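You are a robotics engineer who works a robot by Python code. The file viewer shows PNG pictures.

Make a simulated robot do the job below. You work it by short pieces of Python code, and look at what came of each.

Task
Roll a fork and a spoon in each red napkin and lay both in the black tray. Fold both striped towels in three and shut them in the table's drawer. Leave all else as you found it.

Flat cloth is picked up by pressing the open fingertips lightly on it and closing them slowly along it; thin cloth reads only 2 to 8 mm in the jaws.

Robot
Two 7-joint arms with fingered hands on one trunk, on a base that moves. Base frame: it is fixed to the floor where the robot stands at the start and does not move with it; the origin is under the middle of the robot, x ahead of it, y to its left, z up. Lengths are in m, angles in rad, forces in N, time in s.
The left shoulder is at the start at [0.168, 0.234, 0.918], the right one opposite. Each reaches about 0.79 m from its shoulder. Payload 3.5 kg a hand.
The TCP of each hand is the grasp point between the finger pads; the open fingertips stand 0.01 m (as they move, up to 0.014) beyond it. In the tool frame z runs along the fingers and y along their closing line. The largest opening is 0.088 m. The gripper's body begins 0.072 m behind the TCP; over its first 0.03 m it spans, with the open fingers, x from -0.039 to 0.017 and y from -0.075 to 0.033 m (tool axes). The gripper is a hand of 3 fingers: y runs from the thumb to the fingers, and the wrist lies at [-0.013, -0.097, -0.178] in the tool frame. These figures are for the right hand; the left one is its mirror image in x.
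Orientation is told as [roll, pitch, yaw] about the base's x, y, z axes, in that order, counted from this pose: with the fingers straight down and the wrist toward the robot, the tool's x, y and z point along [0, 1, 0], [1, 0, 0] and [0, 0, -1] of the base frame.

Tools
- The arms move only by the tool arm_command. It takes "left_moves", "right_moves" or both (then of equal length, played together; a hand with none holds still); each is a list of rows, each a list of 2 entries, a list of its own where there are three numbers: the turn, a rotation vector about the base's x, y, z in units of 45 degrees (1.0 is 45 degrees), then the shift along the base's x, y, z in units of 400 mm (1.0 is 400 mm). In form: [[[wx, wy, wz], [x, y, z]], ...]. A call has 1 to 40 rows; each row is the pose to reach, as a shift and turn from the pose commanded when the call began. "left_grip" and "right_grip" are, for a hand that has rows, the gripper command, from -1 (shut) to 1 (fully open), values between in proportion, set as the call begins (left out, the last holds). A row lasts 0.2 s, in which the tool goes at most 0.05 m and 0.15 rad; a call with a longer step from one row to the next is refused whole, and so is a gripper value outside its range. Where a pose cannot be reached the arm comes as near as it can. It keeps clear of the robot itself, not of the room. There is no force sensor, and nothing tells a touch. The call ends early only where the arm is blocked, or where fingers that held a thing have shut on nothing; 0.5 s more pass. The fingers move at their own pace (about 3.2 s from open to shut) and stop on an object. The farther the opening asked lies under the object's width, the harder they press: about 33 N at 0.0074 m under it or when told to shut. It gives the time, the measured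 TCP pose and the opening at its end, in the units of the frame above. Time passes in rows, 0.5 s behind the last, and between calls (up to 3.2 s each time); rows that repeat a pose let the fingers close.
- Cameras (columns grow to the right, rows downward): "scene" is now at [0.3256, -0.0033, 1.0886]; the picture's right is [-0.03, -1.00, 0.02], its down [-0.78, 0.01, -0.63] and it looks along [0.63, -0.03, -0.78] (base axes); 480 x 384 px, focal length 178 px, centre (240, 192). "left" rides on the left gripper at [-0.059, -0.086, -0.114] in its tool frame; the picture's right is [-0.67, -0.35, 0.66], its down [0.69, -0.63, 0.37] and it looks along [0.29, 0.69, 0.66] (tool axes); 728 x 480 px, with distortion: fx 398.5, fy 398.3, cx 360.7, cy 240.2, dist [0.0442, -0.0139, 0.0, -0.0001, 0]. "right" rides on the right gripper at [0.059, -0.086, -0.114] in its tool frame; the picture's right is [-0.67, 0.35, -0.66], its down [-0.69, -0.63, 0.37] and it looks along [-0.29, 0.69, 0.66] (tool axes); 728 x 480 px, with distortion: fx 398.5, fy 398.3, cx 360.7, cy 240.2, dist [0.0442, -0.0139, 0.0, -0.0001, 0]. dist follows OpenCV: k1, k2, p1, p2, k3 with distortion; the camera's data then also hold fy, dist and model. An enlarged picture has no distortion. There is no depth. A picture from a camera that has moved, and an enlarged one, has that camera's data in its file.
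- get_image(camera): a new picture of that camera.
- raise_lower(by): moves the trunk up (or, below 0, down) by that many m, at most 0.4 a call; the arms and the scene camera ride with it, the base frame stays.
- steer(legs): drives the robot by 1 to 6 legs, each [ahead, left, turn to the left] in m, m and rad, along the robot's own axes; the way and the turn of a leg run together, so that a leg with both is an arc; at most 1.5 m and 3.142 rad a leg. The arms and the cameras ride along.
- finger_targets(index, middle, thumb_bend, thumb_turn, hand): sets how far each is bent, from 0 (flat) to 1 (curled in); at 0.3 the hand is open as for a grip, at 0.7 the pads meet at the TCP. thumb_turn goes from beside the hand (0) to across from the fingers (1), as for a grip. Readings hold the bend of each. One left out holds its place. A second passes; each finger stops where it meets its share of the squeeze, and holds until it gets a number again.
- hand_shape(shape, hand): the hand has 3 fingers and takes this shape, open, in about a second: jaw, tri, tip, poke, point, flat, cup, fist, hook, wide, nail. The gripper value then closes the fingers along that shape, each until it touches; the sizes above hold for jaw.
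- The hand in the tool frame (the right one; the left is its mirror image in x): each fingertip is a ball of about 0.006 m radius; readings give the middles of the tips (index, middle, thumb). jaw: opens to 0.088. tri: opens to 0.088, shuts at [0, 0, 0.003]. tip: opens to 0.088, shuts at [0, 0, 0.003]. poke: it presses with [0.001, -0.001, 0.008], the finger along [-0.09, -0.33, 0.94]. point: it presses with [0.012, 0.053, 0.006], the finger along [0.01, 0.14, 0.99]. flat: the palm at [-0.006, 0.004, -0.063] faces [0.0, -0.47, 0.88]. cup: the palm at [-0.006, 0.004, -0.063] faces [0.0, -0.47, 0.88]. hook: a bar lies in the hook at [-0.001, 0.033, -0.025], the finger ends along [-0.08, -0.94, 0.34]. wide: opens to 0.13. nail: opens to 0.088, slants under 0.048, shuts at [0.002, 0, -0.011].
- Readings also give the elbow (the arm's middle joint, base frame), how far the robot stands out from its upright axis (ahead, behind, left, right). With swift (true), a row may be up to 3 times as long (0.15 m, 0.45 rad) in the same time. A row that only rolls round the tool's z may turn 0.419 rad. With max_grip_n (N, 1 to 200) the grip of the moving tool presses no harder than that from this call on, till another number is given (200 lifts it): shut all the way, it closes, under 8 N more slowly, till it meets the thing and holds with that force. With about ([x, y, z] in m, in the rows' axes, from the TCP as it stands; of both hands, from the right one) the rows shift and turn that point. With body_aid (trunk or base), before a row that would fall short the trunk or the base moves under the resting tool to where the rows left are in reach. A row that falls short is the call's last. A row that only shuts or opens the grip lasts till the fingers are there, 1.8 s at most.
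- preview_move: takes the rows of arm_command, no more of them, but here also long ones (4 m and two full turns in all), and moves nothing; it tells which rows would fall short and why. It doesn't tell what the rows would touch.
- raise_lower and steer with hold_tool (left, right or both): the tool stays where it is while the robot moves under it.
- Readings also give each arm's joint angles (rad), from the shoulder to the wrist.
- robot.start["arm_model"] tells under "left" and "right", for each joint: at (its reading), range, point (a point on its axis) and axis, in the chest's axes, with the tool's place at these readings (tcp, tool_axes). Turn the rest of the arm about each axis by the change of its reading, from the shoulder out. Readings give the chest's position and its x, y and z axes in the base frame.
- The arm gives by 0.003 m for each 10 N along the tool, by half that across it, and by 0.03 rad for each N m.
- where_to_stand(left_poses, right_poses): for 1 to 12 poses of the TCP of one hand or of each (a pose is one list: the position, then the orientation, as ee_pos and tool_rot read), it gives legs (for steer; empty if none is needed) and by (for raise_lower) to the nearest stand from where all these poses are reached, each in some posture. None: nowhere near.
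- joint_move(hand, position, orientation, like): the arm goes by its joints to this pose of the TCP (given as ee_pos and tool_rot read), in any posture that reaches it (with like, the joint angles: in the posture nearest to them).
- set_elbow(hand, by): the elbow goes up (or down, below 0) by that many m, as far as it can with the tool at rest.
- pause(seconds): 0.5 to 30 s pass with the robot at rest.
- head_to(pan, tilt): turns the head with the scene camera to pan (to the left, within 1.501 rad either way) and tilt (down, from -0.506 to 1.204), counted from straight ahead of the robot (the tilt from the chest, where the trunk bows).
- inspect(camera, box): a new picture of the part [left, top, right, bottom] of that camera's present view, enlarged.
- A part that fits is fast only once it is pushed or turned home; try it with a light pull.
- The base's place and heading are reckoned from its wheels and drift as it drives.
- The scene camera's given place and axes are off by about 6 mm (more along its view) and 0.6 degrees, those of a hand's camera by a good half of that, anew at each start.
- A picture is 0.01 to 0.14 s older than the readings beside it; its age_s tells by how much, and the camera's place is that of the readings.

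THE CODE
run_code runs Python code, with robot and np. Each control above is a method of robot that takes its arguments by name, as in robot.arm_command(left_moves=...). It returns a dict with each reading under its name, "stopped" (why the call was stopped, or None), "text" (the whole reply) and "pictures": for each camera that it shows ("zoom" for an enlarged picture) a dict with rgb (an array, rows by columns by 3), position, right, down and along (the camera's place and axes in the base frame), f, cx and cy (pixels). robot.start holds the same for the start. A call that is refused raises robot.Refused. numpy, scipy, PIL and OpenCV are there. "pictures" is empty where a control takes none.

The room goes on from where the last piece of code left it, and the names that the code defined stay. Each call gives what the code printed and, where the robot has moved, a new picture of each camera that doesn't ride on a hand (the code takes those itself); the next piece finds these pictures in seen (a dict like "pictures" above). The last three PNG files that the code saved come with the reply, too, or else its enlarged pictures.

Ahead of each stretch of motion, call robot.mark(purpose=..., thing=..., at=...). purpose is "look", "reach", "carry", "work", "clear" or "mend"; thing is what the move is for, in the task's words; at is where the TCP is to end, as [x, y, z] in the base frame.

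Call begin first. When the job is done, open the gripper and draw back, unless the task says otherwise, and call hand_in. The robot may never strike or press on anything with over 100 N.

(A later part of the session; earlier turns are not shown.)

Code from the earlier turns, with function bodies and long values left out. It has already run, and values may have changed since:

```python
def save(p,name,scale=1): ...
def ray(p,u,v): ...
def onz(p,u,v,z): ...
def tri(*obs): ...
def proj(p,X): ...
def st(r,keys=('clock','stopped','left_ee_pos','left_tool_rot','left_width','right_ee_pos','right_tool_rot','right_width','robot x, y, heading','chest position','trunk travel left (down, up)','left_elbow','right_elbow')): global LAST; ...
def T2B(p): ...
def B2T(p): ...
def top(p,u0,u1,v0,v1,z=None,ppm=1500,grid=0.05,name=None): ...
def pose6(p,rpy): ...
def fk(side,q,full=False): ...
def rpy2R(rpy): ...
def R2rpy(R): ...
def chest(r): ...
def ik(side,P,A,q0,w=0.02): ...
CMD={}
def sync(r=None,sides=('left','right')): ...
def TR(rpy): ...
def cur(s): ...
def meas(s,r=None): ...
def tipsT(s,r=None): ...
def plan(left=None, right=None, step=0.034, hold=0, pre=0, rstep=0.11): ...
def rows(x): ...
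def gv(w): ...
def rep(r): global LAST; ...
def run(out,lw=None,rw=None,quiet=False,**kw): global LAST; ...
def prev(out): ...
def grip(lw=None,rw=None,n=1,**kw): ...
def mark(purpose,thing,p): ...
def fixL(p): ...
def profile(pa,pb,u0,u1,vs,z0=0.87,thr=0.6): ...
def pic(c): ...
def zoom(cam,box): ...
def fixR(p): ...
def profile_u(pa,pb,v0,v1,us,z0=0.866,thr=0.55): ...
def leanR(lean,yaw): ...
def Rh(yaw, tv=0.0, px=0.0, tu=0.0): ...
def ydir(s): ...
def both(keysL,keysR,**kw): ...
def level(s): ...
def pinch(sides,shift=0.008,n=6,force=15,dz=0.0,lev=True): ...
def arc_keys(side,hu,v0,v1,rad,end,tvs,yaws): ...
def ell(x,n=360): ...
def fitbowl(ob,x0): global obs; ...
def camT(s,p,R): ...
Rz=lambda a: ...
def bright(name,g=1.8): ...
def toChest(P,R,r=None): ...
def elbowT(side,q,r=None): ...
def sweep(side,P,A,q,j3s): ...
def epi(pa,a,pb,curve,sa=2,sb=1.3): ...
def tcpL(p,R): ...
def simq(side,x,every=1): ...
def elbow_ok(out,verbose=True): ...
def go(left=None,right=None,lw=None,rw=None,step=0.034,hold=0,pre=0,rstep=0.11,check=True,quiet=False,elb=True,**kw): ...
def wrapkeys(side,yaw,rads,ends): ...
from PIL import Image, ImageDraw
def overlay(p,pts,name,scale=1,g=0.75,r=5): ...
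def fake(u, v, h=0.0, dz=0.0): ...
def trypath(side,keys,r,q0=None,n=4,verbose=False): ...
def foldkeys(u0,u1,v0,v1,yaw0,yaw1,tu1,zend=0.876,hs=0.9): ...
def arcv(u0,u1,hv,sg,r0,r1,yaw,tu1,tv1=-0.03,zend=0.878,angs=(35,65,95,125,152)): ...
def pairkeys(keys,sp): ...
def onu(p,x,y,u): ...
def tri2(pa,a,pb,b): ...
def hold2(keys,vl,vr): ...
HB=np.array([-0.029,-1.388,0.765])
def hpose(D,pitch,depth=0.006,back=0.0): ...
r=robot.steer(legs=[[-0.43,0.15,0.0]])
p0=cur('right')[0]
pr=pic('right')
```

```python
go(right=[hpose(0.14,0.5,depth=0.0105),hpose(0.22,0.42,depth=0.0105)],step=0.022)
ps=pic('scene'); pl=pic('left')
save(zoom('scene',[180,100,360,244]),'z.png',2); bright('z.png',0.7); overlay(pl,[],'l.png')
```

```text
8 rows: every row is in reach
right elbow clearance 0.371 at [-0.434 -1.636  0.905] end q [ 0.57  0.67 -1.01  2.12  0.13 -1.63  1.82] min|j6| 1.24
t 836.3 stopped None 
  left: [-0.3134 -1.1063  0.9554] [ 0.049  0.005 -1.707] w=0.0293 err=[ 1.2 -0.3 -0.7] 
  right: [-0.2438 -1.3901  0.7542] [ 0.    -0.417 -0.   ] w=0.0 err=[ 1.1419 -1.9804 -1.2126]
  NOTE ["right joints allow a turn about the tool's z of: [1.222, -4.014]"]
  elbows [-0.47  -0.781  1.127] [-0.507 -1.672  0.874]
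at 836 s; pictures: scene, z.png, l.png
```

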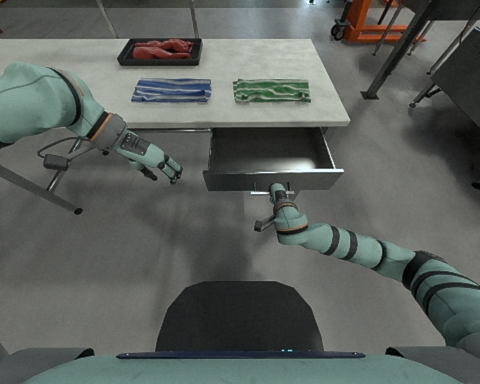

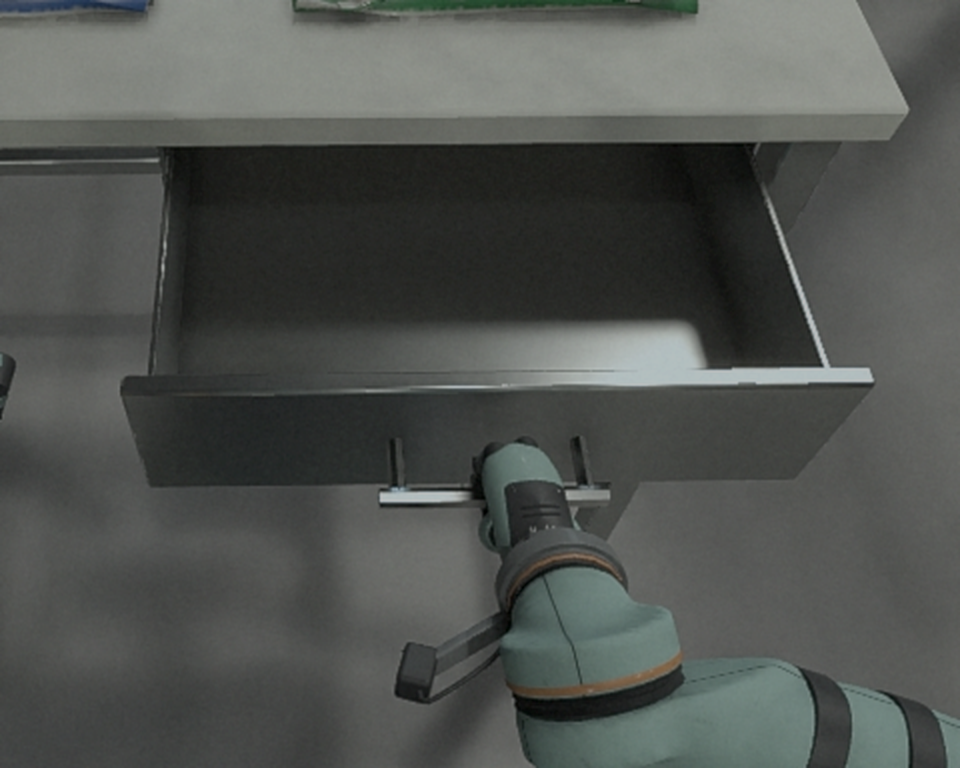

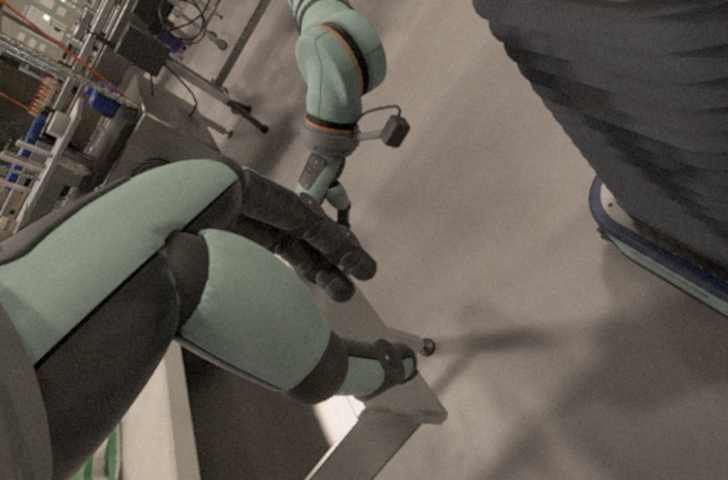

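```python
z=zoom('scene',[180,100,360,244])
uf=0.015-0.22
print('front top outer',onu(z,125/2,392/2,uf),onu(z,872/2,382/2,uf),'bottom',onu(z,150/2,487/2,uf),onu(z,797/2,477/2,uf))
for zz in (0.705,0.715,0.725):
    print(zz,'back line',B2T(onz(z,450/2,202/2,zz)),'floor left',B2T(onz(z,180/2,330/2,zz)),'floor right',B2T(onz(z,735/2,330/2,zz)))
for zz in (0.80,0.815,0.825):
    print(zz,'wall tops',B2T(onz(z,153/2,372/2,zz)),B2T(onz(z,826/2,366/2,zz)),B2T(onz(z,768/2,190/2,zz)),'front inner',B2T(onz(z,500/2,372/2,zz)))
im=z['rgb'].astype(float); Image.fromarray(np.clip((im-10)*3.5,0,255).astype(np.uint8)).resize((960,768)).save('z.png')
```

```text
front top outer [-0.205  -1.1625  0.8231] [-0.205  -1.6061  0.8304] bottom [-0.205  -1.16    0.7104] [-0.205  -1.6094  0.7207]
0.705 back line [ 0.0795 -1.3917  0.705 ] floor left [-0.0598 -1.1703  0.705 ] floor right [-0.0617 -1.6043  0.705 ]
0.715 back line [ 0.0688 -1.3897  0.715 ] floor left [-0.0681 -1.1722  0.715 ] floor right [-0.07   -1.5987  0.715 ]
0.725 back line [ 0.0581 -1.3878  0.725 ] floor left [-0.0764 -1.174   0.725 ] floor right [-0.0782 -1.5931  0.725 ]
0.8 wall tops [-0.1726 -1.1731  0.8   ] [-0.1698 -1.6024  0.8   ] [-0.0109 -1.6036  0.8   ] front inner [-0.1736 -1.3938  0.8   ]
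0.815 wall tops [-0.184  -1.1763  0.815 ] [-0.1813 -1.5924  0.815 ] [-0.0273 -1.5935  0.815 ] front inner [-0.185  -1.3902  0.815 ]
0.825 wall tops [-0.1916 -1.1784  0.825 ] [-0.1889 -1.5857  0.825 ] [-0.0382 -1.5868  0.825 ] front inner [-0.1925 -1.3878  0.825 ]
at 836 s; pictures: z.png
```

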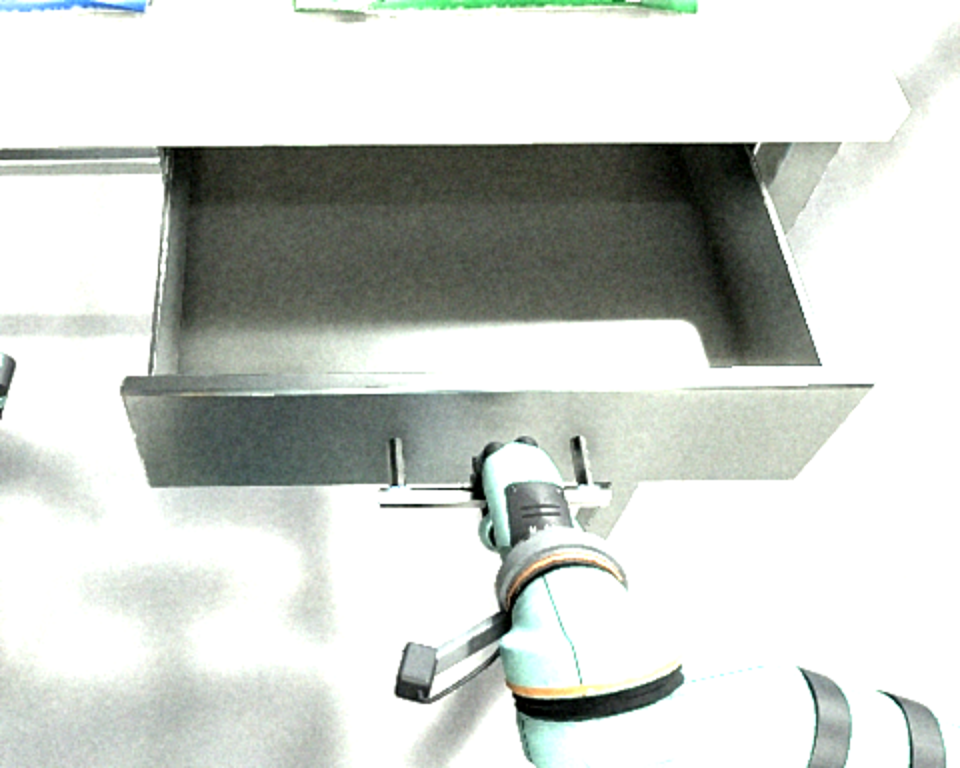

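```python
P=hpose(0.25,0.4,depth=0.011); P=(P[0]+[0,-0.002,0],P[1])
go(right=[P],step=0.01)
mark('clear','drawer',[-0.30,-1.41,0.94])
grip(rw=0.04,n=6)
B=hpose(0.25,0.4,back=0.06)
go(right=[(B[0]+[0,-0.002,0],B[1]),([-0.28,-1.39,0.94],Rh(0.0,tv=-0.1,tu=0.05))],left=[([-0.30,-1.13,0.955],Rh(-1.1)),([-0.27,-1.165,0.95],Rh(-0.3,tv=-0.1,tu=-0.03))],step=0.04,lw=0.045,rw=0.045)
ps=pic('scene'); save(zoom('scene',[120,60,360,252]),'z.png',2); bright('z.png',0.7)
```

```text
4 rows: every row is in reach
right elbow clearance 0.444 at [-0.509 -1.671  0.872] end q [ 0.52  0.69 -1.03  2.2   0.12 -1.7   1.84] min|j6| 1.65
t 837.5 stopped None 
  left: [-0.3135 -1.1058  0.9553] [ 0.049  0.005 -1.707] w=0.0293 err=[ 1.1  0.2 -0.8] 
  right: [-0.2736 -1.3906  0.7539] [ 0.002 -0.396 -0.003] w=0.0 err=[ 1.2122 -0.4515 -0.9683]
  NOTE ["right joints allow a turn about the tool's z of: [1.222, -2.269]"]
  elbows [-0.47  -0.781  1.126] [-0.523 -1.677  0.867]
t 840.0 stopped None 
  left: [-0.3137 -1.1058  0.9555] [ 0.049  0.005 -1.707] w=0.0293 err=[ 0.9  0.2 -0.6] 
  right: [-0.2739 -1.3901  0.7545] [ 0.002 -0.396 -0.001] w=0.0394 err=[ 0.8122 -0.0515 -0.3683]
  NOTE ["right joints allow a turn about the tool's z of: [1.222, -2.269]"]
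13 rows: every row is in reach
left elbow clearance 0.413 at [-0.404 -0.833  1.116] end q [ 1.44  1.17 -1.11  2.43  1.36 -1.64  1.84] min|j6| 1.07
right elbow clearance 0.454 at [-0.519 -1.392  0.849] end q [ 0.62 -0.35 -0.1   2.41  0.72 -2.76  1.13] min|j6| 1.72
t 843.8 stopped None 
  left: [-0.2693 -1.1652  0.95  ] [ 0.002 -0.103 -0.3  ] w=0.0433 err=[ 0.7449 -0.1065  0.    ] 
  right: [-0.2788 -1.3905  0.9398] [ 0.047 -0.101 -0.008] w=0.0445 err=[ 1.2609 -0.3452 -0.2   ]
  NOTE ["left joints allow a turn about the tool's z of: [2.443, -0.698]", "right joints allow a turn about the tool's z of: [0.349, -2.967]"]
  elbows [-0.404 -0.834  1.13 ] [-0.394 -1.679  1.005]
at 844 s; pictures: scene, z.png
```

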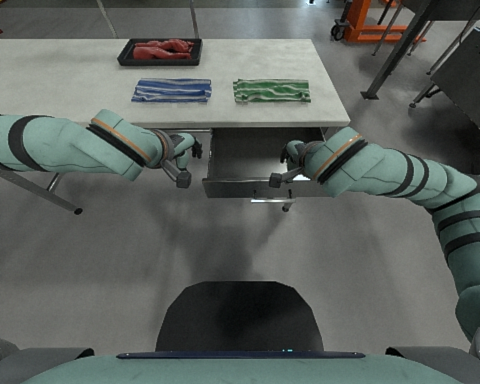

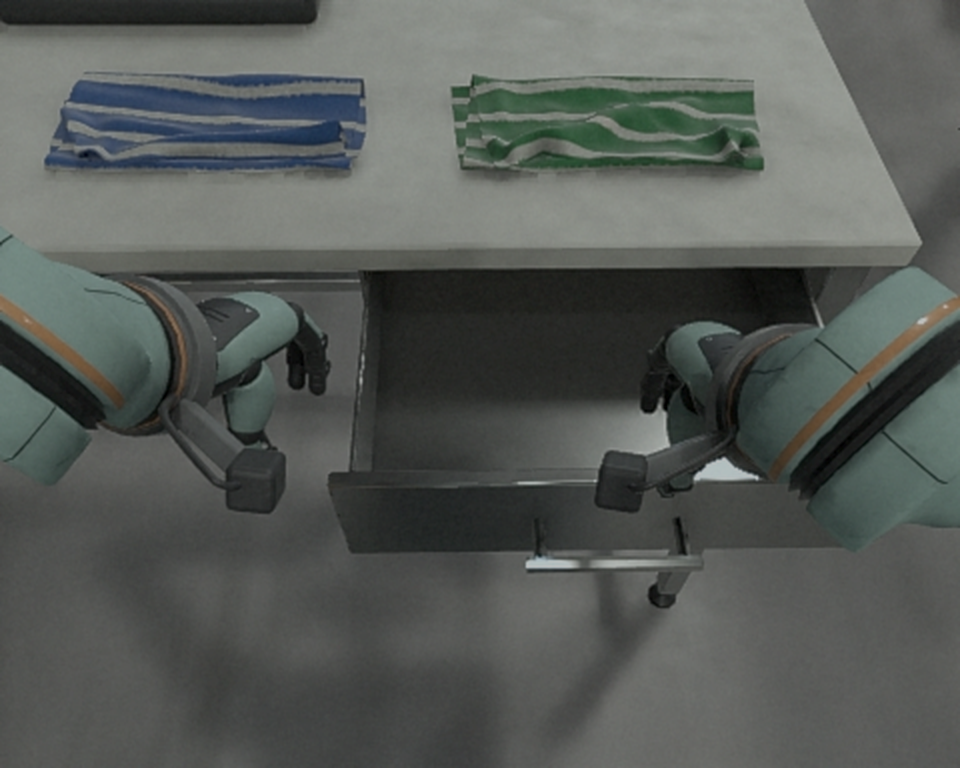

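```python
mark('reach','striped towel',[0.125,-1.12,0.868])
r=robot.steer(legs=[[0.168,0.26,0.0]]); LAST=r; sync(); print(r['stopped'],r['robot x, y, heading'],B2T([*r['robot x, y, heading'][:2],0]))
print(cur('left'),cur('right'))
ps=pic('scene'); pl=pic('left'); pr=pic('right')
z=zoom('scene',[170,70,310,160]); save(z,'z.png',2)
top(z,0.05,0.30,-1.2,-0.82,z=0.868,ppm=2500,grid=0.02,name='t.png'); bright('t.png',0.75)
```

```text
None [0.0366, 0.2811, 0.104] [-0.5458 -1.0215  0.    ]
(array([-0.0989, -0.9109,  0.9493]), array([-0.002, -0.105, -0.303])) (array([-0.1095, -1.1355,  0.9388]), array([ 0.051, -0.098, -0.012]))
at 846 s; pictures: scene, z.png, t.png
```

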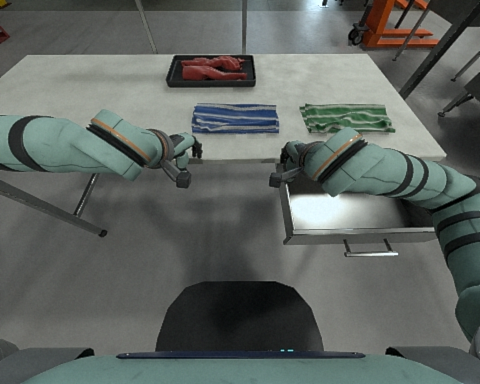

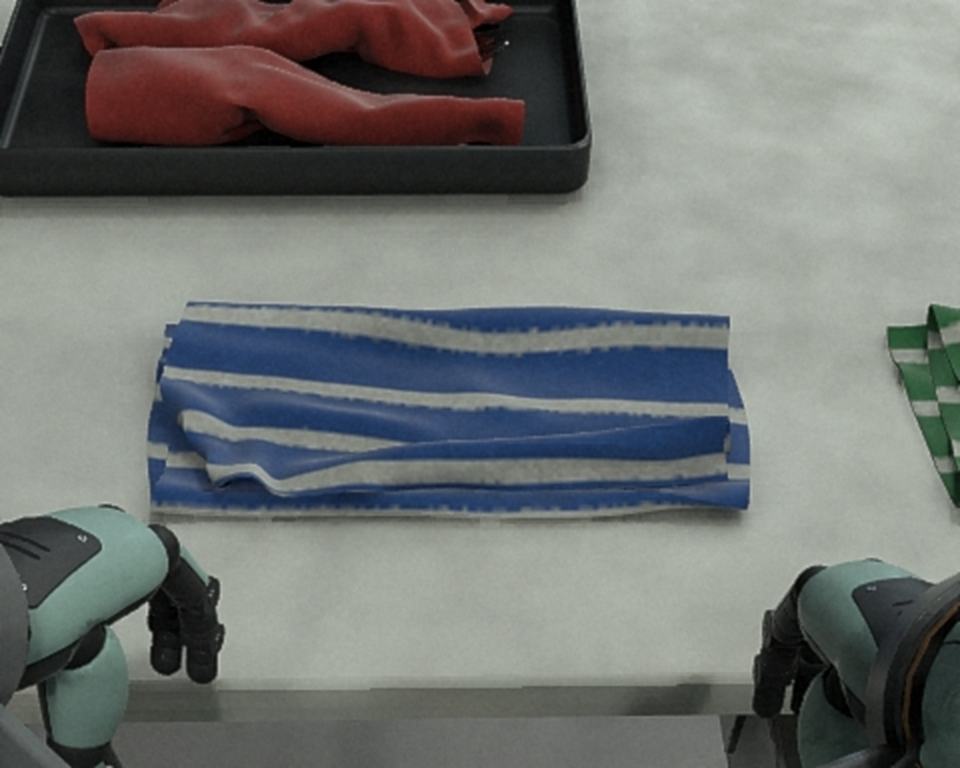

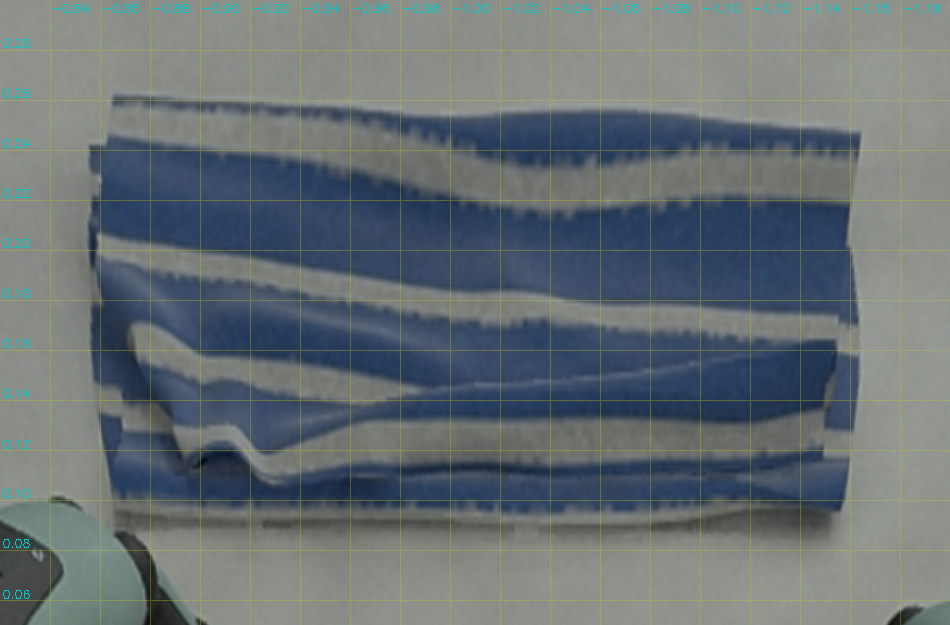

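```python
GL=np.array([0.114,-0.915]); GR=np.array([0.119,-1.122])
OL=Rh(0.0,tv=0.0,tu=-0.03); OR=Rh(0.0,tv=0.0,tu=0.03)
go(left=[([0.03,-0.913,0.94],Rh(-0.1,tv=-0.03,tu=-0.03)),([*GL,0.902],OL)],right=[([0.03,-1.127,0.94],Rh(0.0,tv=-0.03,tu=0.04)),([*GR,0.902],OR)],lw=0.052,rw=0.06,step=0.04)
pl=pic('left'); pr=pic('right')
tl=tipsT('left'); tr=tipsT('right'); print(tl,tr)
pts=[[*t[:2],0.864] for t in tl]+[[*t[:2],0.864] for t in tr]
overlay(pl,pts,'l.png'); overlay(pr,pts,'r.png')
```

```text
6 rows: every row is in reach
left elbow clearance 0.218 at [-0.17  -0.679  1.087] end q [ 1.52  0.77 -1.2   1.42  1.34 -1.4   1.48] min|j6| 1.4
right elbow clearance 0.169 at [-0.181 -1.33   1.009] end q [ 1.28  0.54 -0.71  1.35  1.15 -1.68  1.33] min|j6| 1.68
t 848.0 stopped None 
  left: [ 0.112  -0.9159  0.9026] [-0.03   0.002  0.002] w=0.0526 err=[-1.932  -1.1179  0.6   ] 
  right: [ 0.1176 -1.1229  0.9021] [ 0.031 -0.002 -0.003] w=0.0589 err=[-1.2515 -1.0589  0.1   ]
  NOTE ["left joints allow a turn about the tool's z of: [1.571, -1.396]", "right joints allow a turn about the tool's z of: [1.396, -1.571]"]
  elbows [-0.172 -0.676  1.088] [-0.184 -1.328  0.999]
[[ 0.1436 -0.9208  0.8989]
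 [ 0.1431 -0.9062  0.8995]
 [ 0.0791 -0.9165  0.8997]] [[ 0.154  -1.1184  0.8984]
 [ 0.1531 -1.1314  0.899 ]
 [ 0.0809 -1.1225  0.9002]]
at 848 s; pictures: scene, l.png, r.png
```

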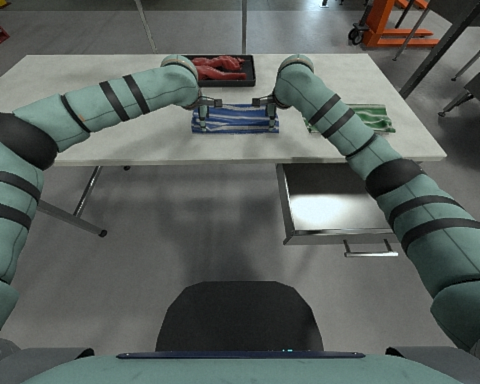

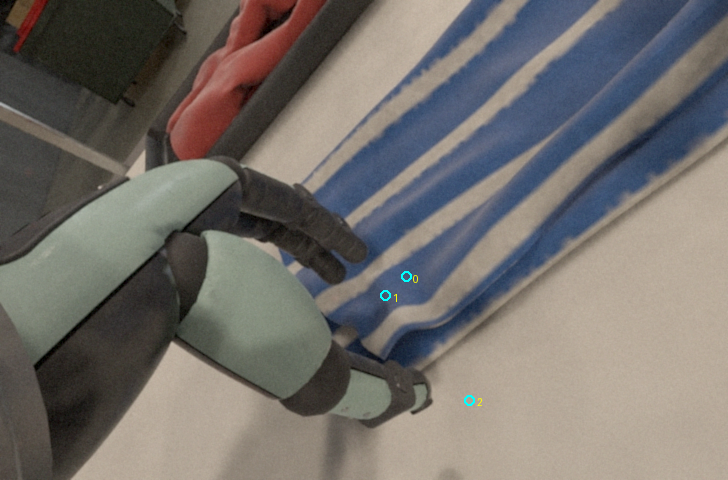

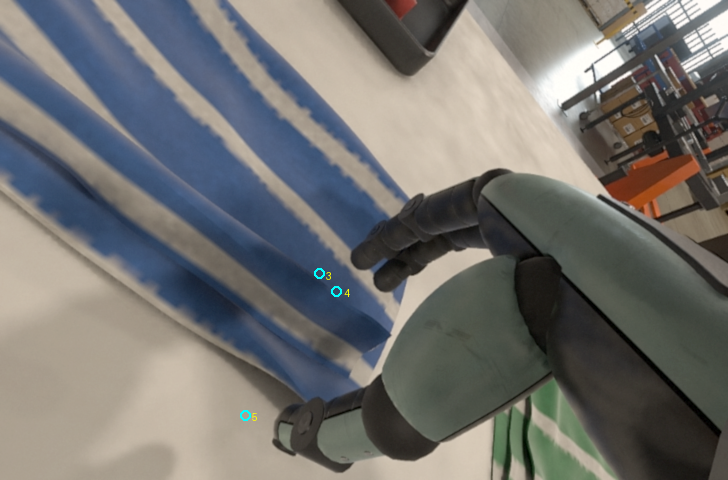

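```python
GL=np.array([0.118,-0.915]); GR=np.array([0.122,-1.122])
go(left=[([*GL,0.8688],OL)],right=[([*GR,0.8688],OR)],step=0.014,quiet=True)
print(tipsT('left'),tipsT('right'))
pinch(['left','right'],shift=0.0,force=15,n=9,lev=False)
pl0=pic('left'); pr0=pic('right')
mark('carry','striped towel',[-0.16,-1.49,0.74])
try:
    go(left=[([GL[0]+0.004,GL[1],0.90],OL)],right=[([GR[0]+0.004,GR[1],0.90],OR)],step=0.012)
except Exception as e: print(e)
print(LAST['left_fingertips'],LAST['right_fingertips'])
pl=pic('left'); pr=pic('right')
overlay(pl,[],'l.png'); overlay(pr,[],'r.png'); save(zoom('scene',[170,70,310,160]),'z.png',2)
```

```text
3 rows: every row is in reach
[[ 0.1484 -0.921   0.8677]
 [ 0.148  -0.9064  0.8684]
 [ 0.084  -0.9167  0.8681]] [[ 0.157  -1.119   0.8684]
 [ 0.157  -1.1329  0.8687]
 [ 0.084  -1.123   0.8697]]
t 853.8 stopped None 
  left: [ 0.1163 -0.9168  0.8723] [-0.033  0.    -0.   ] w=0.0 err=[-1.5056 -1.9769  3.5   ] 
  right: [ 0.1205 -1.1218  0.8723] [ 0.033 -0.007 -0.003] w=0.0 err=[-1.5317 -0.0032  3.5   ]
  NOTE ["left joints allow a turn about the tool's z of: [1.571, -1.396]", "right joints allow a turn about the tool's z of: [1.222, -1.396]"]
left [[-0.0061, 0.0008, 0.0022], [0.0083, 0.0031, 0.0027], [0.0005, -0.0099, 0.0039]] [0.7, 0.71, 0.7, 1.0]
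right [[0.0024, 0.0027, 0.003], [-0.0095, 0.005, 0.0035], [-0.0018, -0.0107, 0.0028]] [0.7, 0.7, 0.68, 1.0]
3 rows: every row is in reach
left elbow clearance 0.207 at [-0.172 -0.686  1.072] end q [ 1.51  0.75 -1.18  1.36  1.34 -1.38  1.44] min|j6| 1.35
right elbow clearance 0.164 at [-0.188 -1.32   0.992] end q [ 1.27  0.49 -0.66  1.29  1.1  -1.68  1.27] min|j6| 1.63
t 854.9 stopped None 
  left: [ 0.1217 -0.9162  0.9005] [-0.031  0.    -0.   ] w=0.0 err=[-0.1792 -1.2359  0.5   ] 
  right: [ 0.1252 -1.1227  0.9003] [ 0.031 -0.003 -0.003] w=0.0 err=[-0.7053 -0.7621  0.3   ]
  NOTE ["left joints allow a turn about the tool's z of: [1.571, -1.396]", "right joints allow a turn about the tool's z of: [1.222, -1.396]"]
  elbows [-0.17  -0.682  1.085] [-0.183 -1.324  1.   ]
[[-0.0061, 0.0008, 0.0022], [0.0083, 0.0031, 0.0027], [0.0005, -0.0099, 0.0039]] [[0.0024, 0.0027, 0.003], [-0.0095, 0.005, 0.0035], [-0.0018, -0.0107, 0.0028]]
at 855 s; pictures: scene, l.png, r.png, z.png
```

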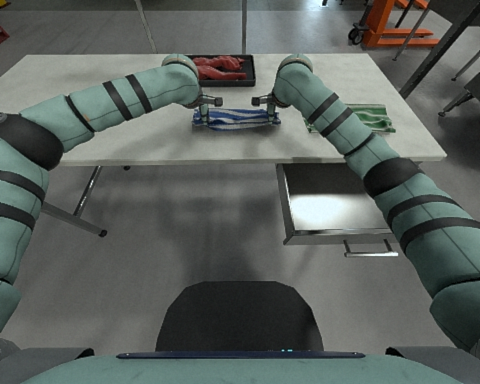

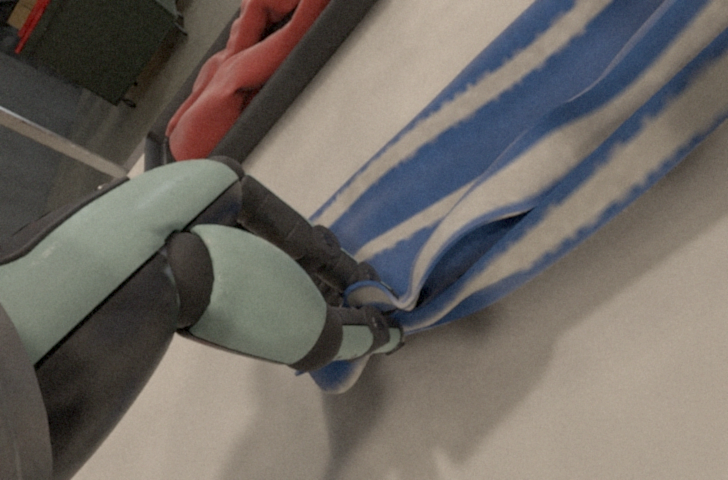

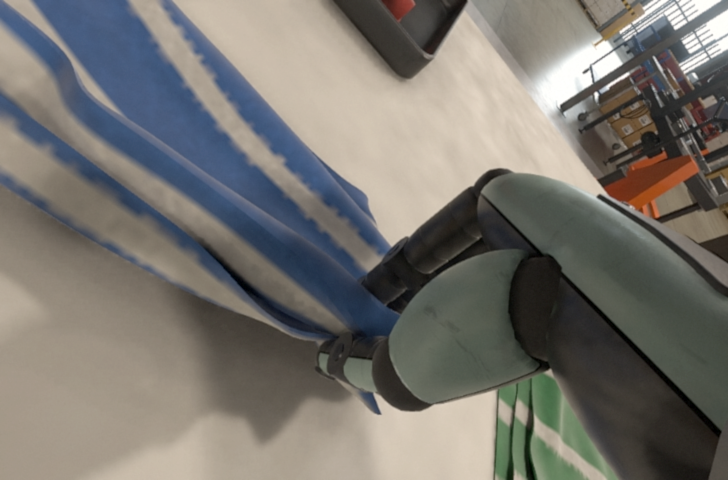

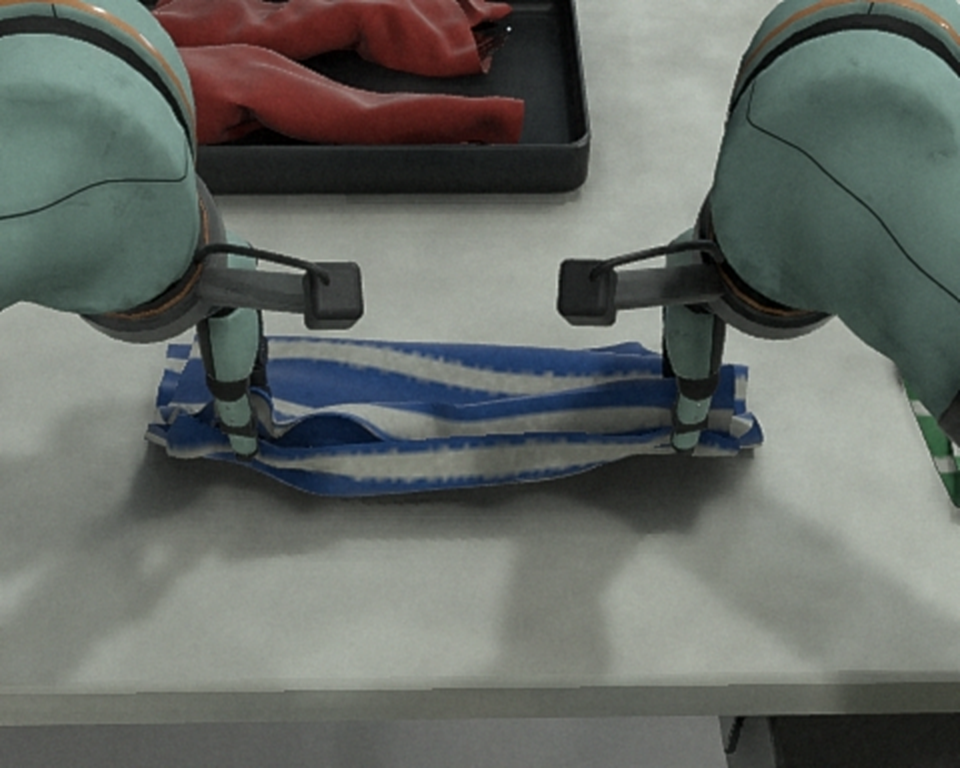

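```python
go(left=[([0.135,GL[1],0.95],OL),([0.11,GL[1],1.015],OL)],right=[([0.138,GR[1],0.95],OR),([0.11,GR[1],1.015],OR)],step=0.022)
print(LAST['left_fingertips'],LAST['right_fingertips'])
pl=pic('left'); pr=pic('right')
overlay(pl,[],'l.png'); overlay(pr,[],'r.png'); z=zoom('scene',[160,40,320,168]); save(z,'z.png',2)
```

```text
6 rows: every row is in reach
left elbow clearance 0.218 at [-0.167 -0.688  1.09 ] end q [ 1.69  0.83 -1.12  1.42  1.59 -1.61  1.47] min|j6| 1.41
right elbow clearance 0.166 at [-0.177 -1.317  1.01 ] end q [ 1.44  0.55 -0.58  1.37  1.36 -2.01  1.43] min|j6| 1.71
t 856.6 stopped None 
  left: [ 0.1095 -0.9157  1.0155] [-0.031 -0.002  0.002] w=0.0 err=[-0.4584 -0.7589  0.5   ] 
  right: [ 0.1098 -1.123   1.0155] [ 0.031 -0.005 -0.003] w=0.0 err=[-0.111  -1.0262  0.5   ]
  NOTE ["left joints allow a turn about the tool's z of: [1.571, -1.396]", "right joints allow a turn about the tool's z of: [1.396, -1.571]"]
  elbows [-0.173 -0.678  1.149] [-0.166 -1.322  1.055]
[[-0.0061, 0.0008, 0.0022], [0.0083, 0.0031, 0.0027], [0.0005, -0.0099, 0.0039]] [[0.0024, 0.0027, 0.003], [-0.0095, 0.005, 0.0035], [-0.0018, -0.0107, 0.0028]]
at 857 s; pictures: scene, l.png, r.png, z.png
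```

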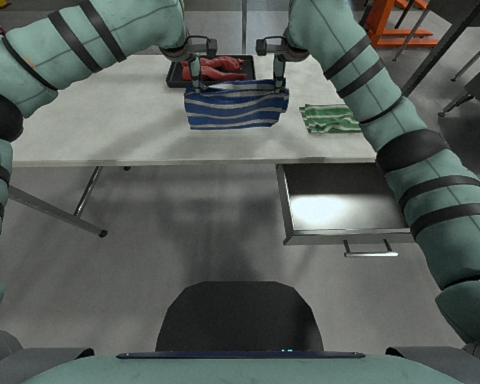

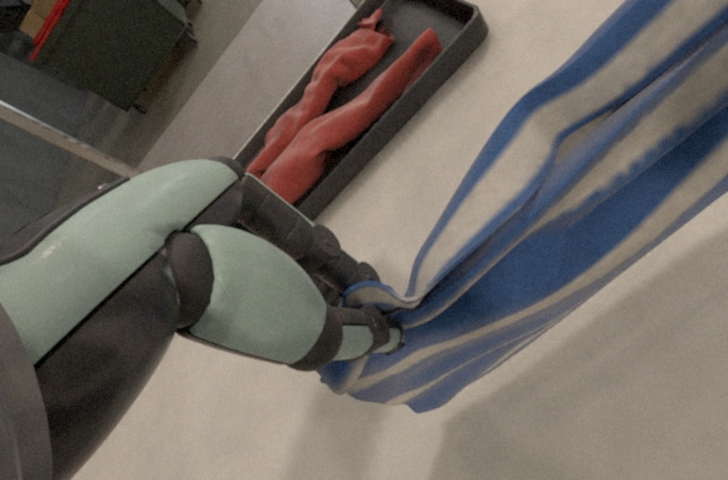

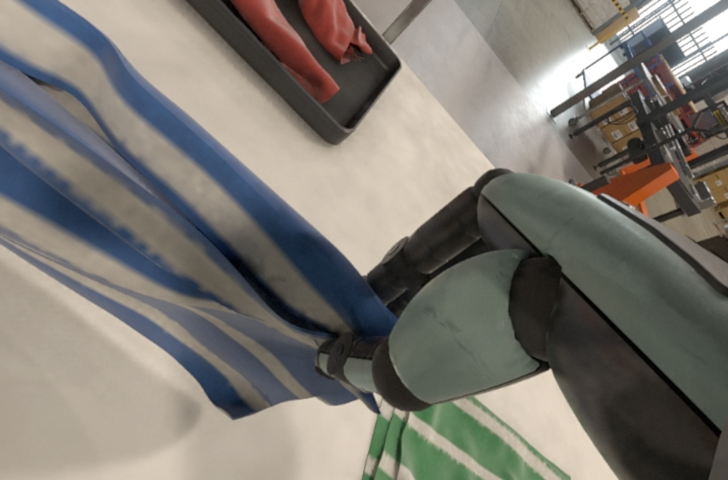

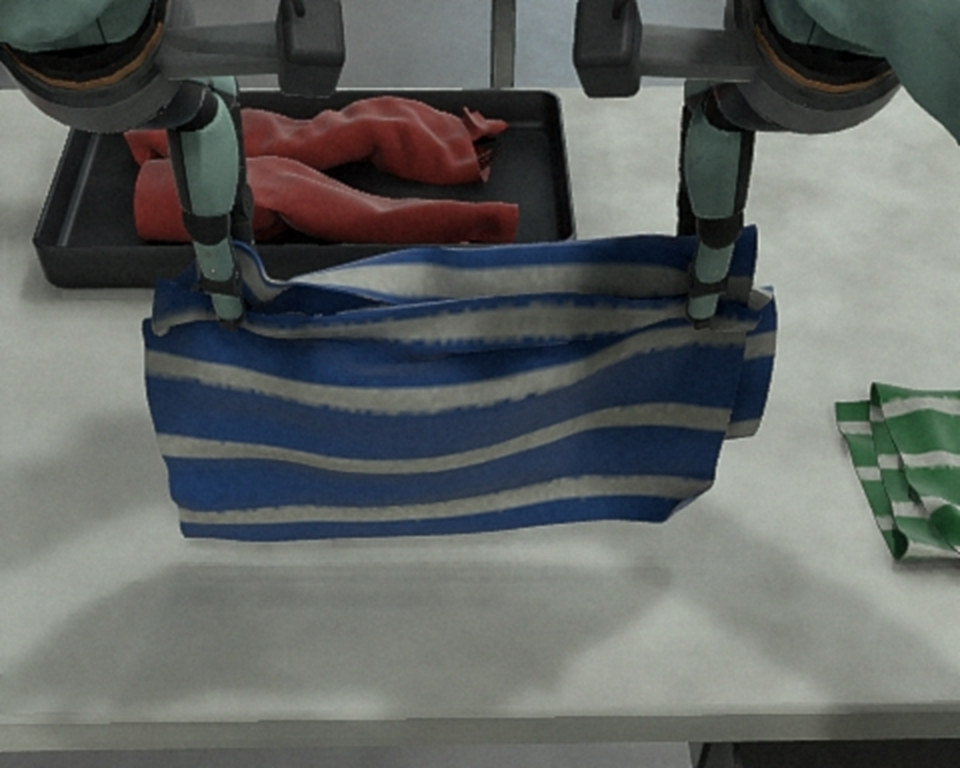

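```python
go(left=[([0.04,GL[1],1.03],OL),([-0.03,GL[1],1.02],OL)],right=[([0.04,GR[1],1.03],OR),([-0.03,GR[1],1.02],OR)],step=0.025,quiet=True)
r=robot.steer(legs=[[0.0,-0.374,0.004]]); LAST=r; sync(); print(r['stopped'],r['robot x, y, heading'],B2T([*r['robot x, y, heading'][:2],0]))
print(cur('left'),cur('right'))
ps=pic('scene'); save(ps,'s.png',2); bright('s.png',0.75)
z=zoom('scene',[130,120,350,296])
top(z,-0.32,0.05,-1.66,-1.11,z=0.822,ppm=1700,grid=0.05,name='t.png'); bright('t.png',0.7)
```

```text
6 rows: every row is in reach
None [0.0768, -0.0896, 0.111] [-0.5484 -1.3944  0.    ]
(array([-0.0339, -1.2844,  1.0204]), array([-0.033,  0.   ,  0.007])) (array([-0.0329, -1.4915,  1.0205]), array([ 0.03 , -0.003,  0.002]))
at 862 s; pictures: scene, s.png, t.png
```

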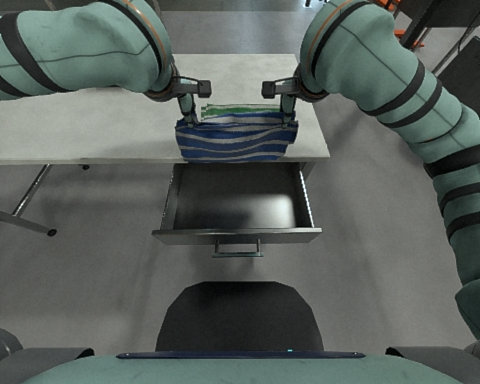

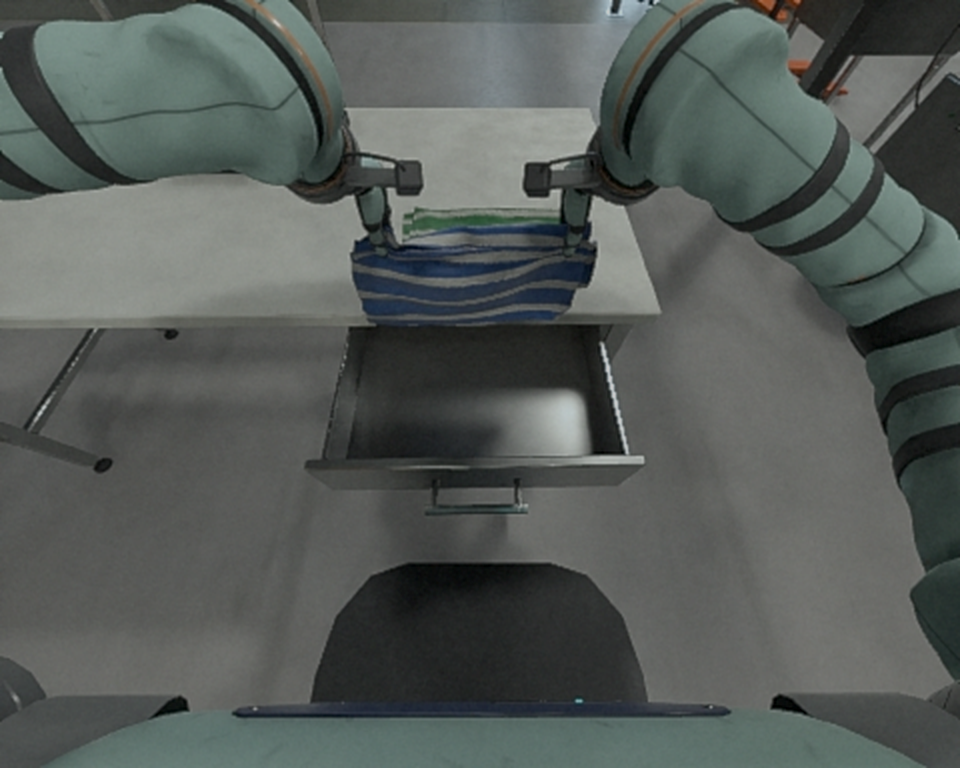

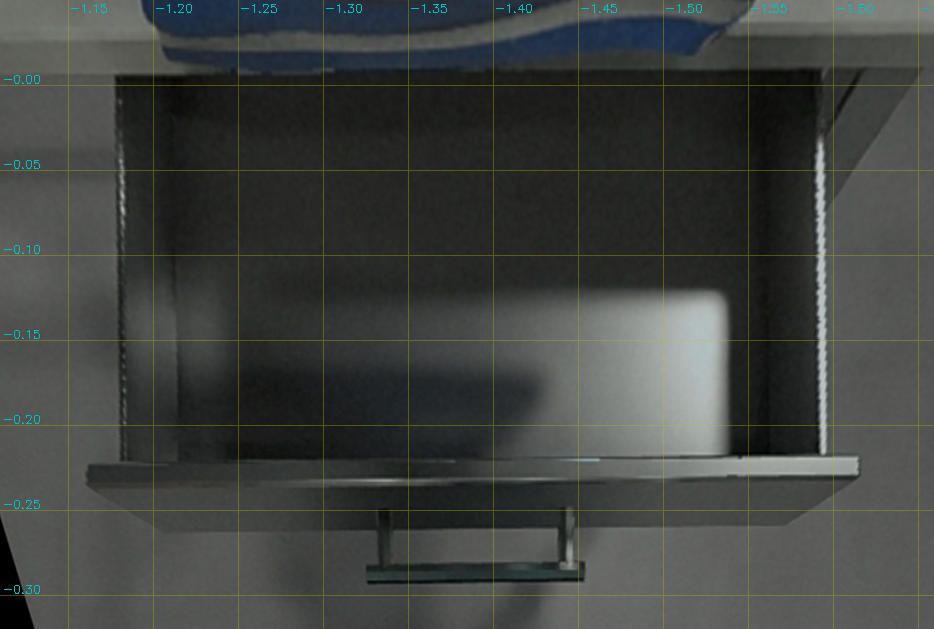

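```python
VL,VR=-1.288,-1.495
def drawerkeys(path,vl,vr):
    return [([u,vl,z],Rh(0.0,tv=t,tu=-0.03)) for u,z,t in path],[([u,vr,z],Rh(0.0,tv=t,tu=0.03)) for u,z,t in path]
path=[(-0.038,0.95,0.0),(-0.04,0.89,0.0),(-0.063,0.858,0.05),(-0.102,0.815,0.15),(-0.137,0.772,0.27),(-0.157,0.742,0.35)]
KL,KR=drawerkeys(path,VL,VR)
o=plan(left=KL,right=KR,step=0.018); prev(o)
trypath('left',[(cur('left')[0],CMD['left'][1])]+KL,LAST,verbose=True); trypath('right',[(cur('right')[0],CMD['right'][1])]+KR,LAST,verbose=True); None
```

```text
18 rows: every row is in reach
   left [-0.034 -1.284  1.02 ] err 0.000 0.00 elb [-0.21 -0.99  1.18] margin 0.45 j4 [ 1.75  1.08 -1.19  2.06  1.73 -1.78  1.97]
   left [-0.038 -1.288  0.95 ] err 0.000 0.00 elb [-0.21 -0.99  1.14] margin 0.41 j4 [ 1.6   1.03 -1.24  2.11  1.52 -1.72  2.02]
   left [-0.04  -1.288  0.89 ] err 0.000 0.00 elb [-0.2  -0.99  1.1 ] margin 0.41 j4 [ 1.48  0.99 -1.29  2.1   1.33 -1.66  2.04]
   left [-0.063 -1.288  0.858] err 0.000 0.00 elb [-0.21 -0.99  1.08] margin 0.38 j4 [ 1.42  0.97 -1.33  2.13  1.3  -1.66  2.08]
   left [-0.102 -1.288  0.815] err 0.000 0.00 elb [-0.21 -0.99  1.06] margin 0.34 j4 [ 1.35  0.95 -1.38  2.17  1.28 -1.65  2.13]
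   left [-0.137 -1.288  0.772] err 0.000 0.00 elb [-0.22 -0.99  1.04] margin 0.36 j4 [ 1.27  0.92 -1.42  2.16  1.28 -1.62  2.12]
   left [-0.157 -1.288  0.742] err 0.000 0.00 elb [-0.22 -0.99  1.02] margin 0.39 j4 [ 1.22  0.89 -1.45  2.12  1.27 -1.58  2.09]
   right [-0.033 -1.491  1.02 ] err 0.000 0.00 elb [-0.19 -1.76  1.07] margin 0.49 j4 [ 1.38  0.79 -0.68  2.02  1.79 -2.35  2.07]
   right [-0.038 -1.495  0.95 ] err 0.000 0.00 elb [-0.21 -1.76  1.01] margin 0.43 j4 [ 1.18  0.75 -0.69  2.08  1.55 -2.26  2.  ]
   right [-0.04  -1.495  0.89 ] err 0.000 0.00 elb [-0.23 -1.77  0.97] margin 0.44 j4 [ 1.04  0.71 -0.74  2.07  1.32 -2.12  1.89]
   right [-0.063 -1.495  0.858] err 0.000 0.00 elb [-0.24 -1.77  0.95] margin 0.40 j4 [ 0.97  0.71 -0.77  2.11  1.29 -2.11  1.91]
   right [-0.102 -1.495  0.815] err 0.000 0.00 elb [-0.26 -1.78  0.93] margin 0.37 j4 [ 0.88  0.7  -0.83  2.15  1.29 -2.11  1.95]
   right [-0.137 -1.495  0.772] err 0.000 0.00 elb [-0.28 -1.78  0.91] margin 0.38 j4 [ 0.8   0.69 -0.87  2.13  1.29 -2.08  1.94]
   right [-0.157 -1.495  0.742] err 0.000 0.00 elb [-0.29 -1.78  0.9 ] margin 0.42 j4 [ 0.75  0.68 -0.9   2.1   1.27 -2.03  1.91]
at 862 s; pictures: scene
```

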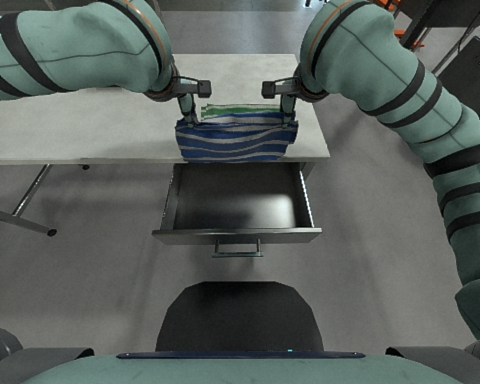

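```python
go(left=KL,right=KR,step=0.016)
pl=pic('left'); pr=pic('right')
overlay(pl,[],'l.png',g=0.6); overlay(pr,[],'r.png',g=0.6); z=zoom('scene',[145,140,335,270]); save(z,'z.png',2); bright('z.png',0.65)
```

```text
20 rows: every row is in reach
left elbow clearance 0.205 at [-0.22  -0.994  1.018] end q [ 1.22  0.89 -1.45  2.12  1.27 -1.58  2.09] min|j6| 1.58
right elbow clearance 0.188 at [-0.223 -1.766  0.981] end q [ 0.76  0.68 -0.91  2.1   1.27 -2.02  1.91] min|j6| 2.02
t 866.9 stopped None 
  left: [-0.1573 -1.29    0.7426] [-0.033  0.353 -0.009] w=0.0 err=[-0.0225 -1.9853  0.6   ] 
  right: [-0.1578 -1.4968  0.742 ] [0.037 0.347 0.009] w=0.0 err=[-0.5751 -1.8526  0.    ]
  NOTE ["left joints allow a turn about the tool's z of: [2.793, -0.698]", "right joints allow a turn about the tool's z of: [0.524, -2.967]"]
  elbows [-0.22  -0.995  1.018] [-0.296 -1.78   0.9  ]
at 867 s; pictures: scene, l.png, r.png, z.png
```

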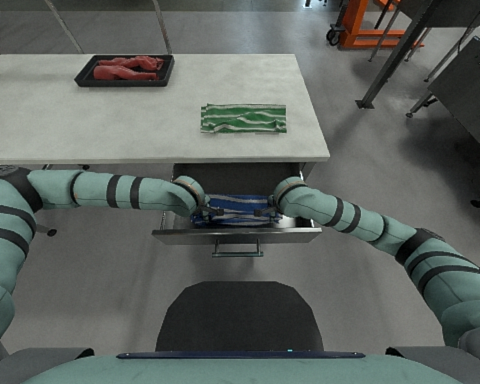

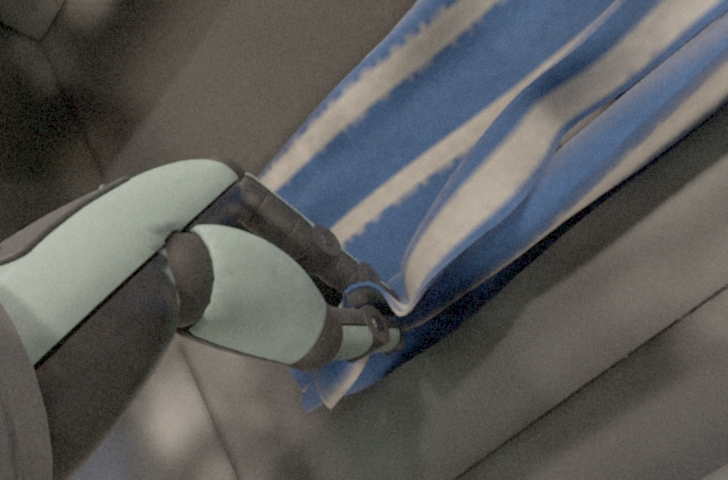

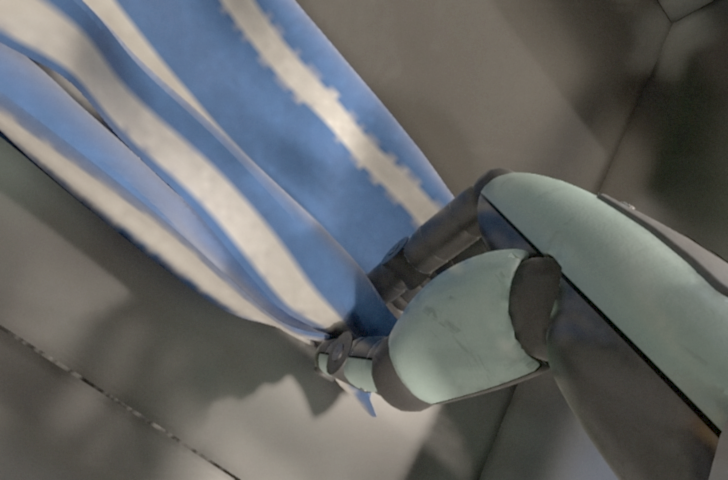

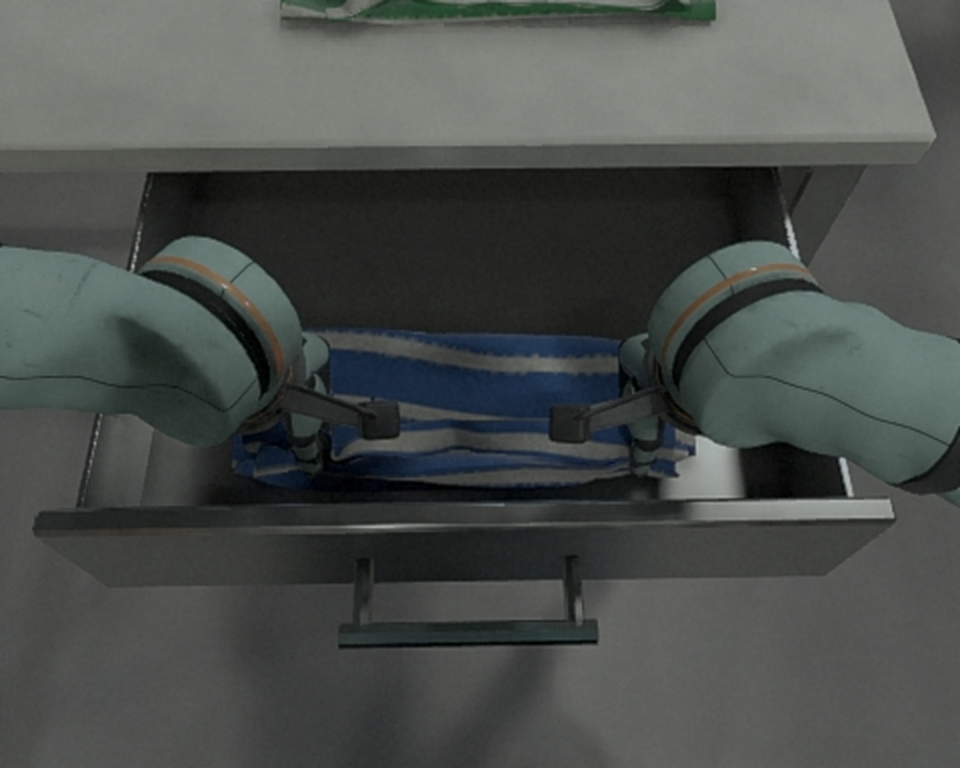

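```python
mark('clear','striped towel',[-0.1,-1.5,0.93])
go(left=[([-0.163,VL,0.741],Rh(0.0,tv=0.2,tu=-0.03))],right=[([-0.163,VR,0.741],Rh(0.0,tv=0.2,tu=0.03))],lw=0.045,rw=0.045,hold=5,quiet=True)
print(tipsT('left'),tipsT('right'))
go(left=[([-0.16,VL,0.79],Rh(0.0,tv=0.2,tu=-0.03)),([-0.12,VL+0.015,0.87],Rh(0.0,tv=0.1,tu=-0.06)),([-0.06,VL+0.01,0.925],Rh(0.0,tv=0.0,tu=-0.05))],
   right=[([-0.16,VR,0.79],Rh(0.0,tv=0.2,tu=0.03)),([-0.12,VR-0.015,0.87],Rh(0.0,tv=0.1,tu=0.06)),([-0.06,VR-0.02,0.925],Rh(0.0,tv=0.0,tu=0.05))],step=0.035,quiet=True)
z=zoom('scene',[155,150,325,260]); save(z,'z.png',2); bright('z.png',0.65)
top(z,-0.23,0.05,-1.6,-1.17,z=0.73,ppm=2200,grid=0.02,name='t.png'); bright('t.png',0.6)
```

```text
7 rows: every row is in reach
[[-0.1351 -1.2961  0.7332]
 [-0.135  -1.2817  0.7325]
 [-0.1941 -1.2898  0.7445]] [[-0.1368 -1.4919  0.733 ]
 [-0.1361 -1.5057  0.7327]
 [-0.1937 -1.4967  0.7444]]
7 rows: every row is in reach
at 870 s; pictures: scene, z.png, t.png
```

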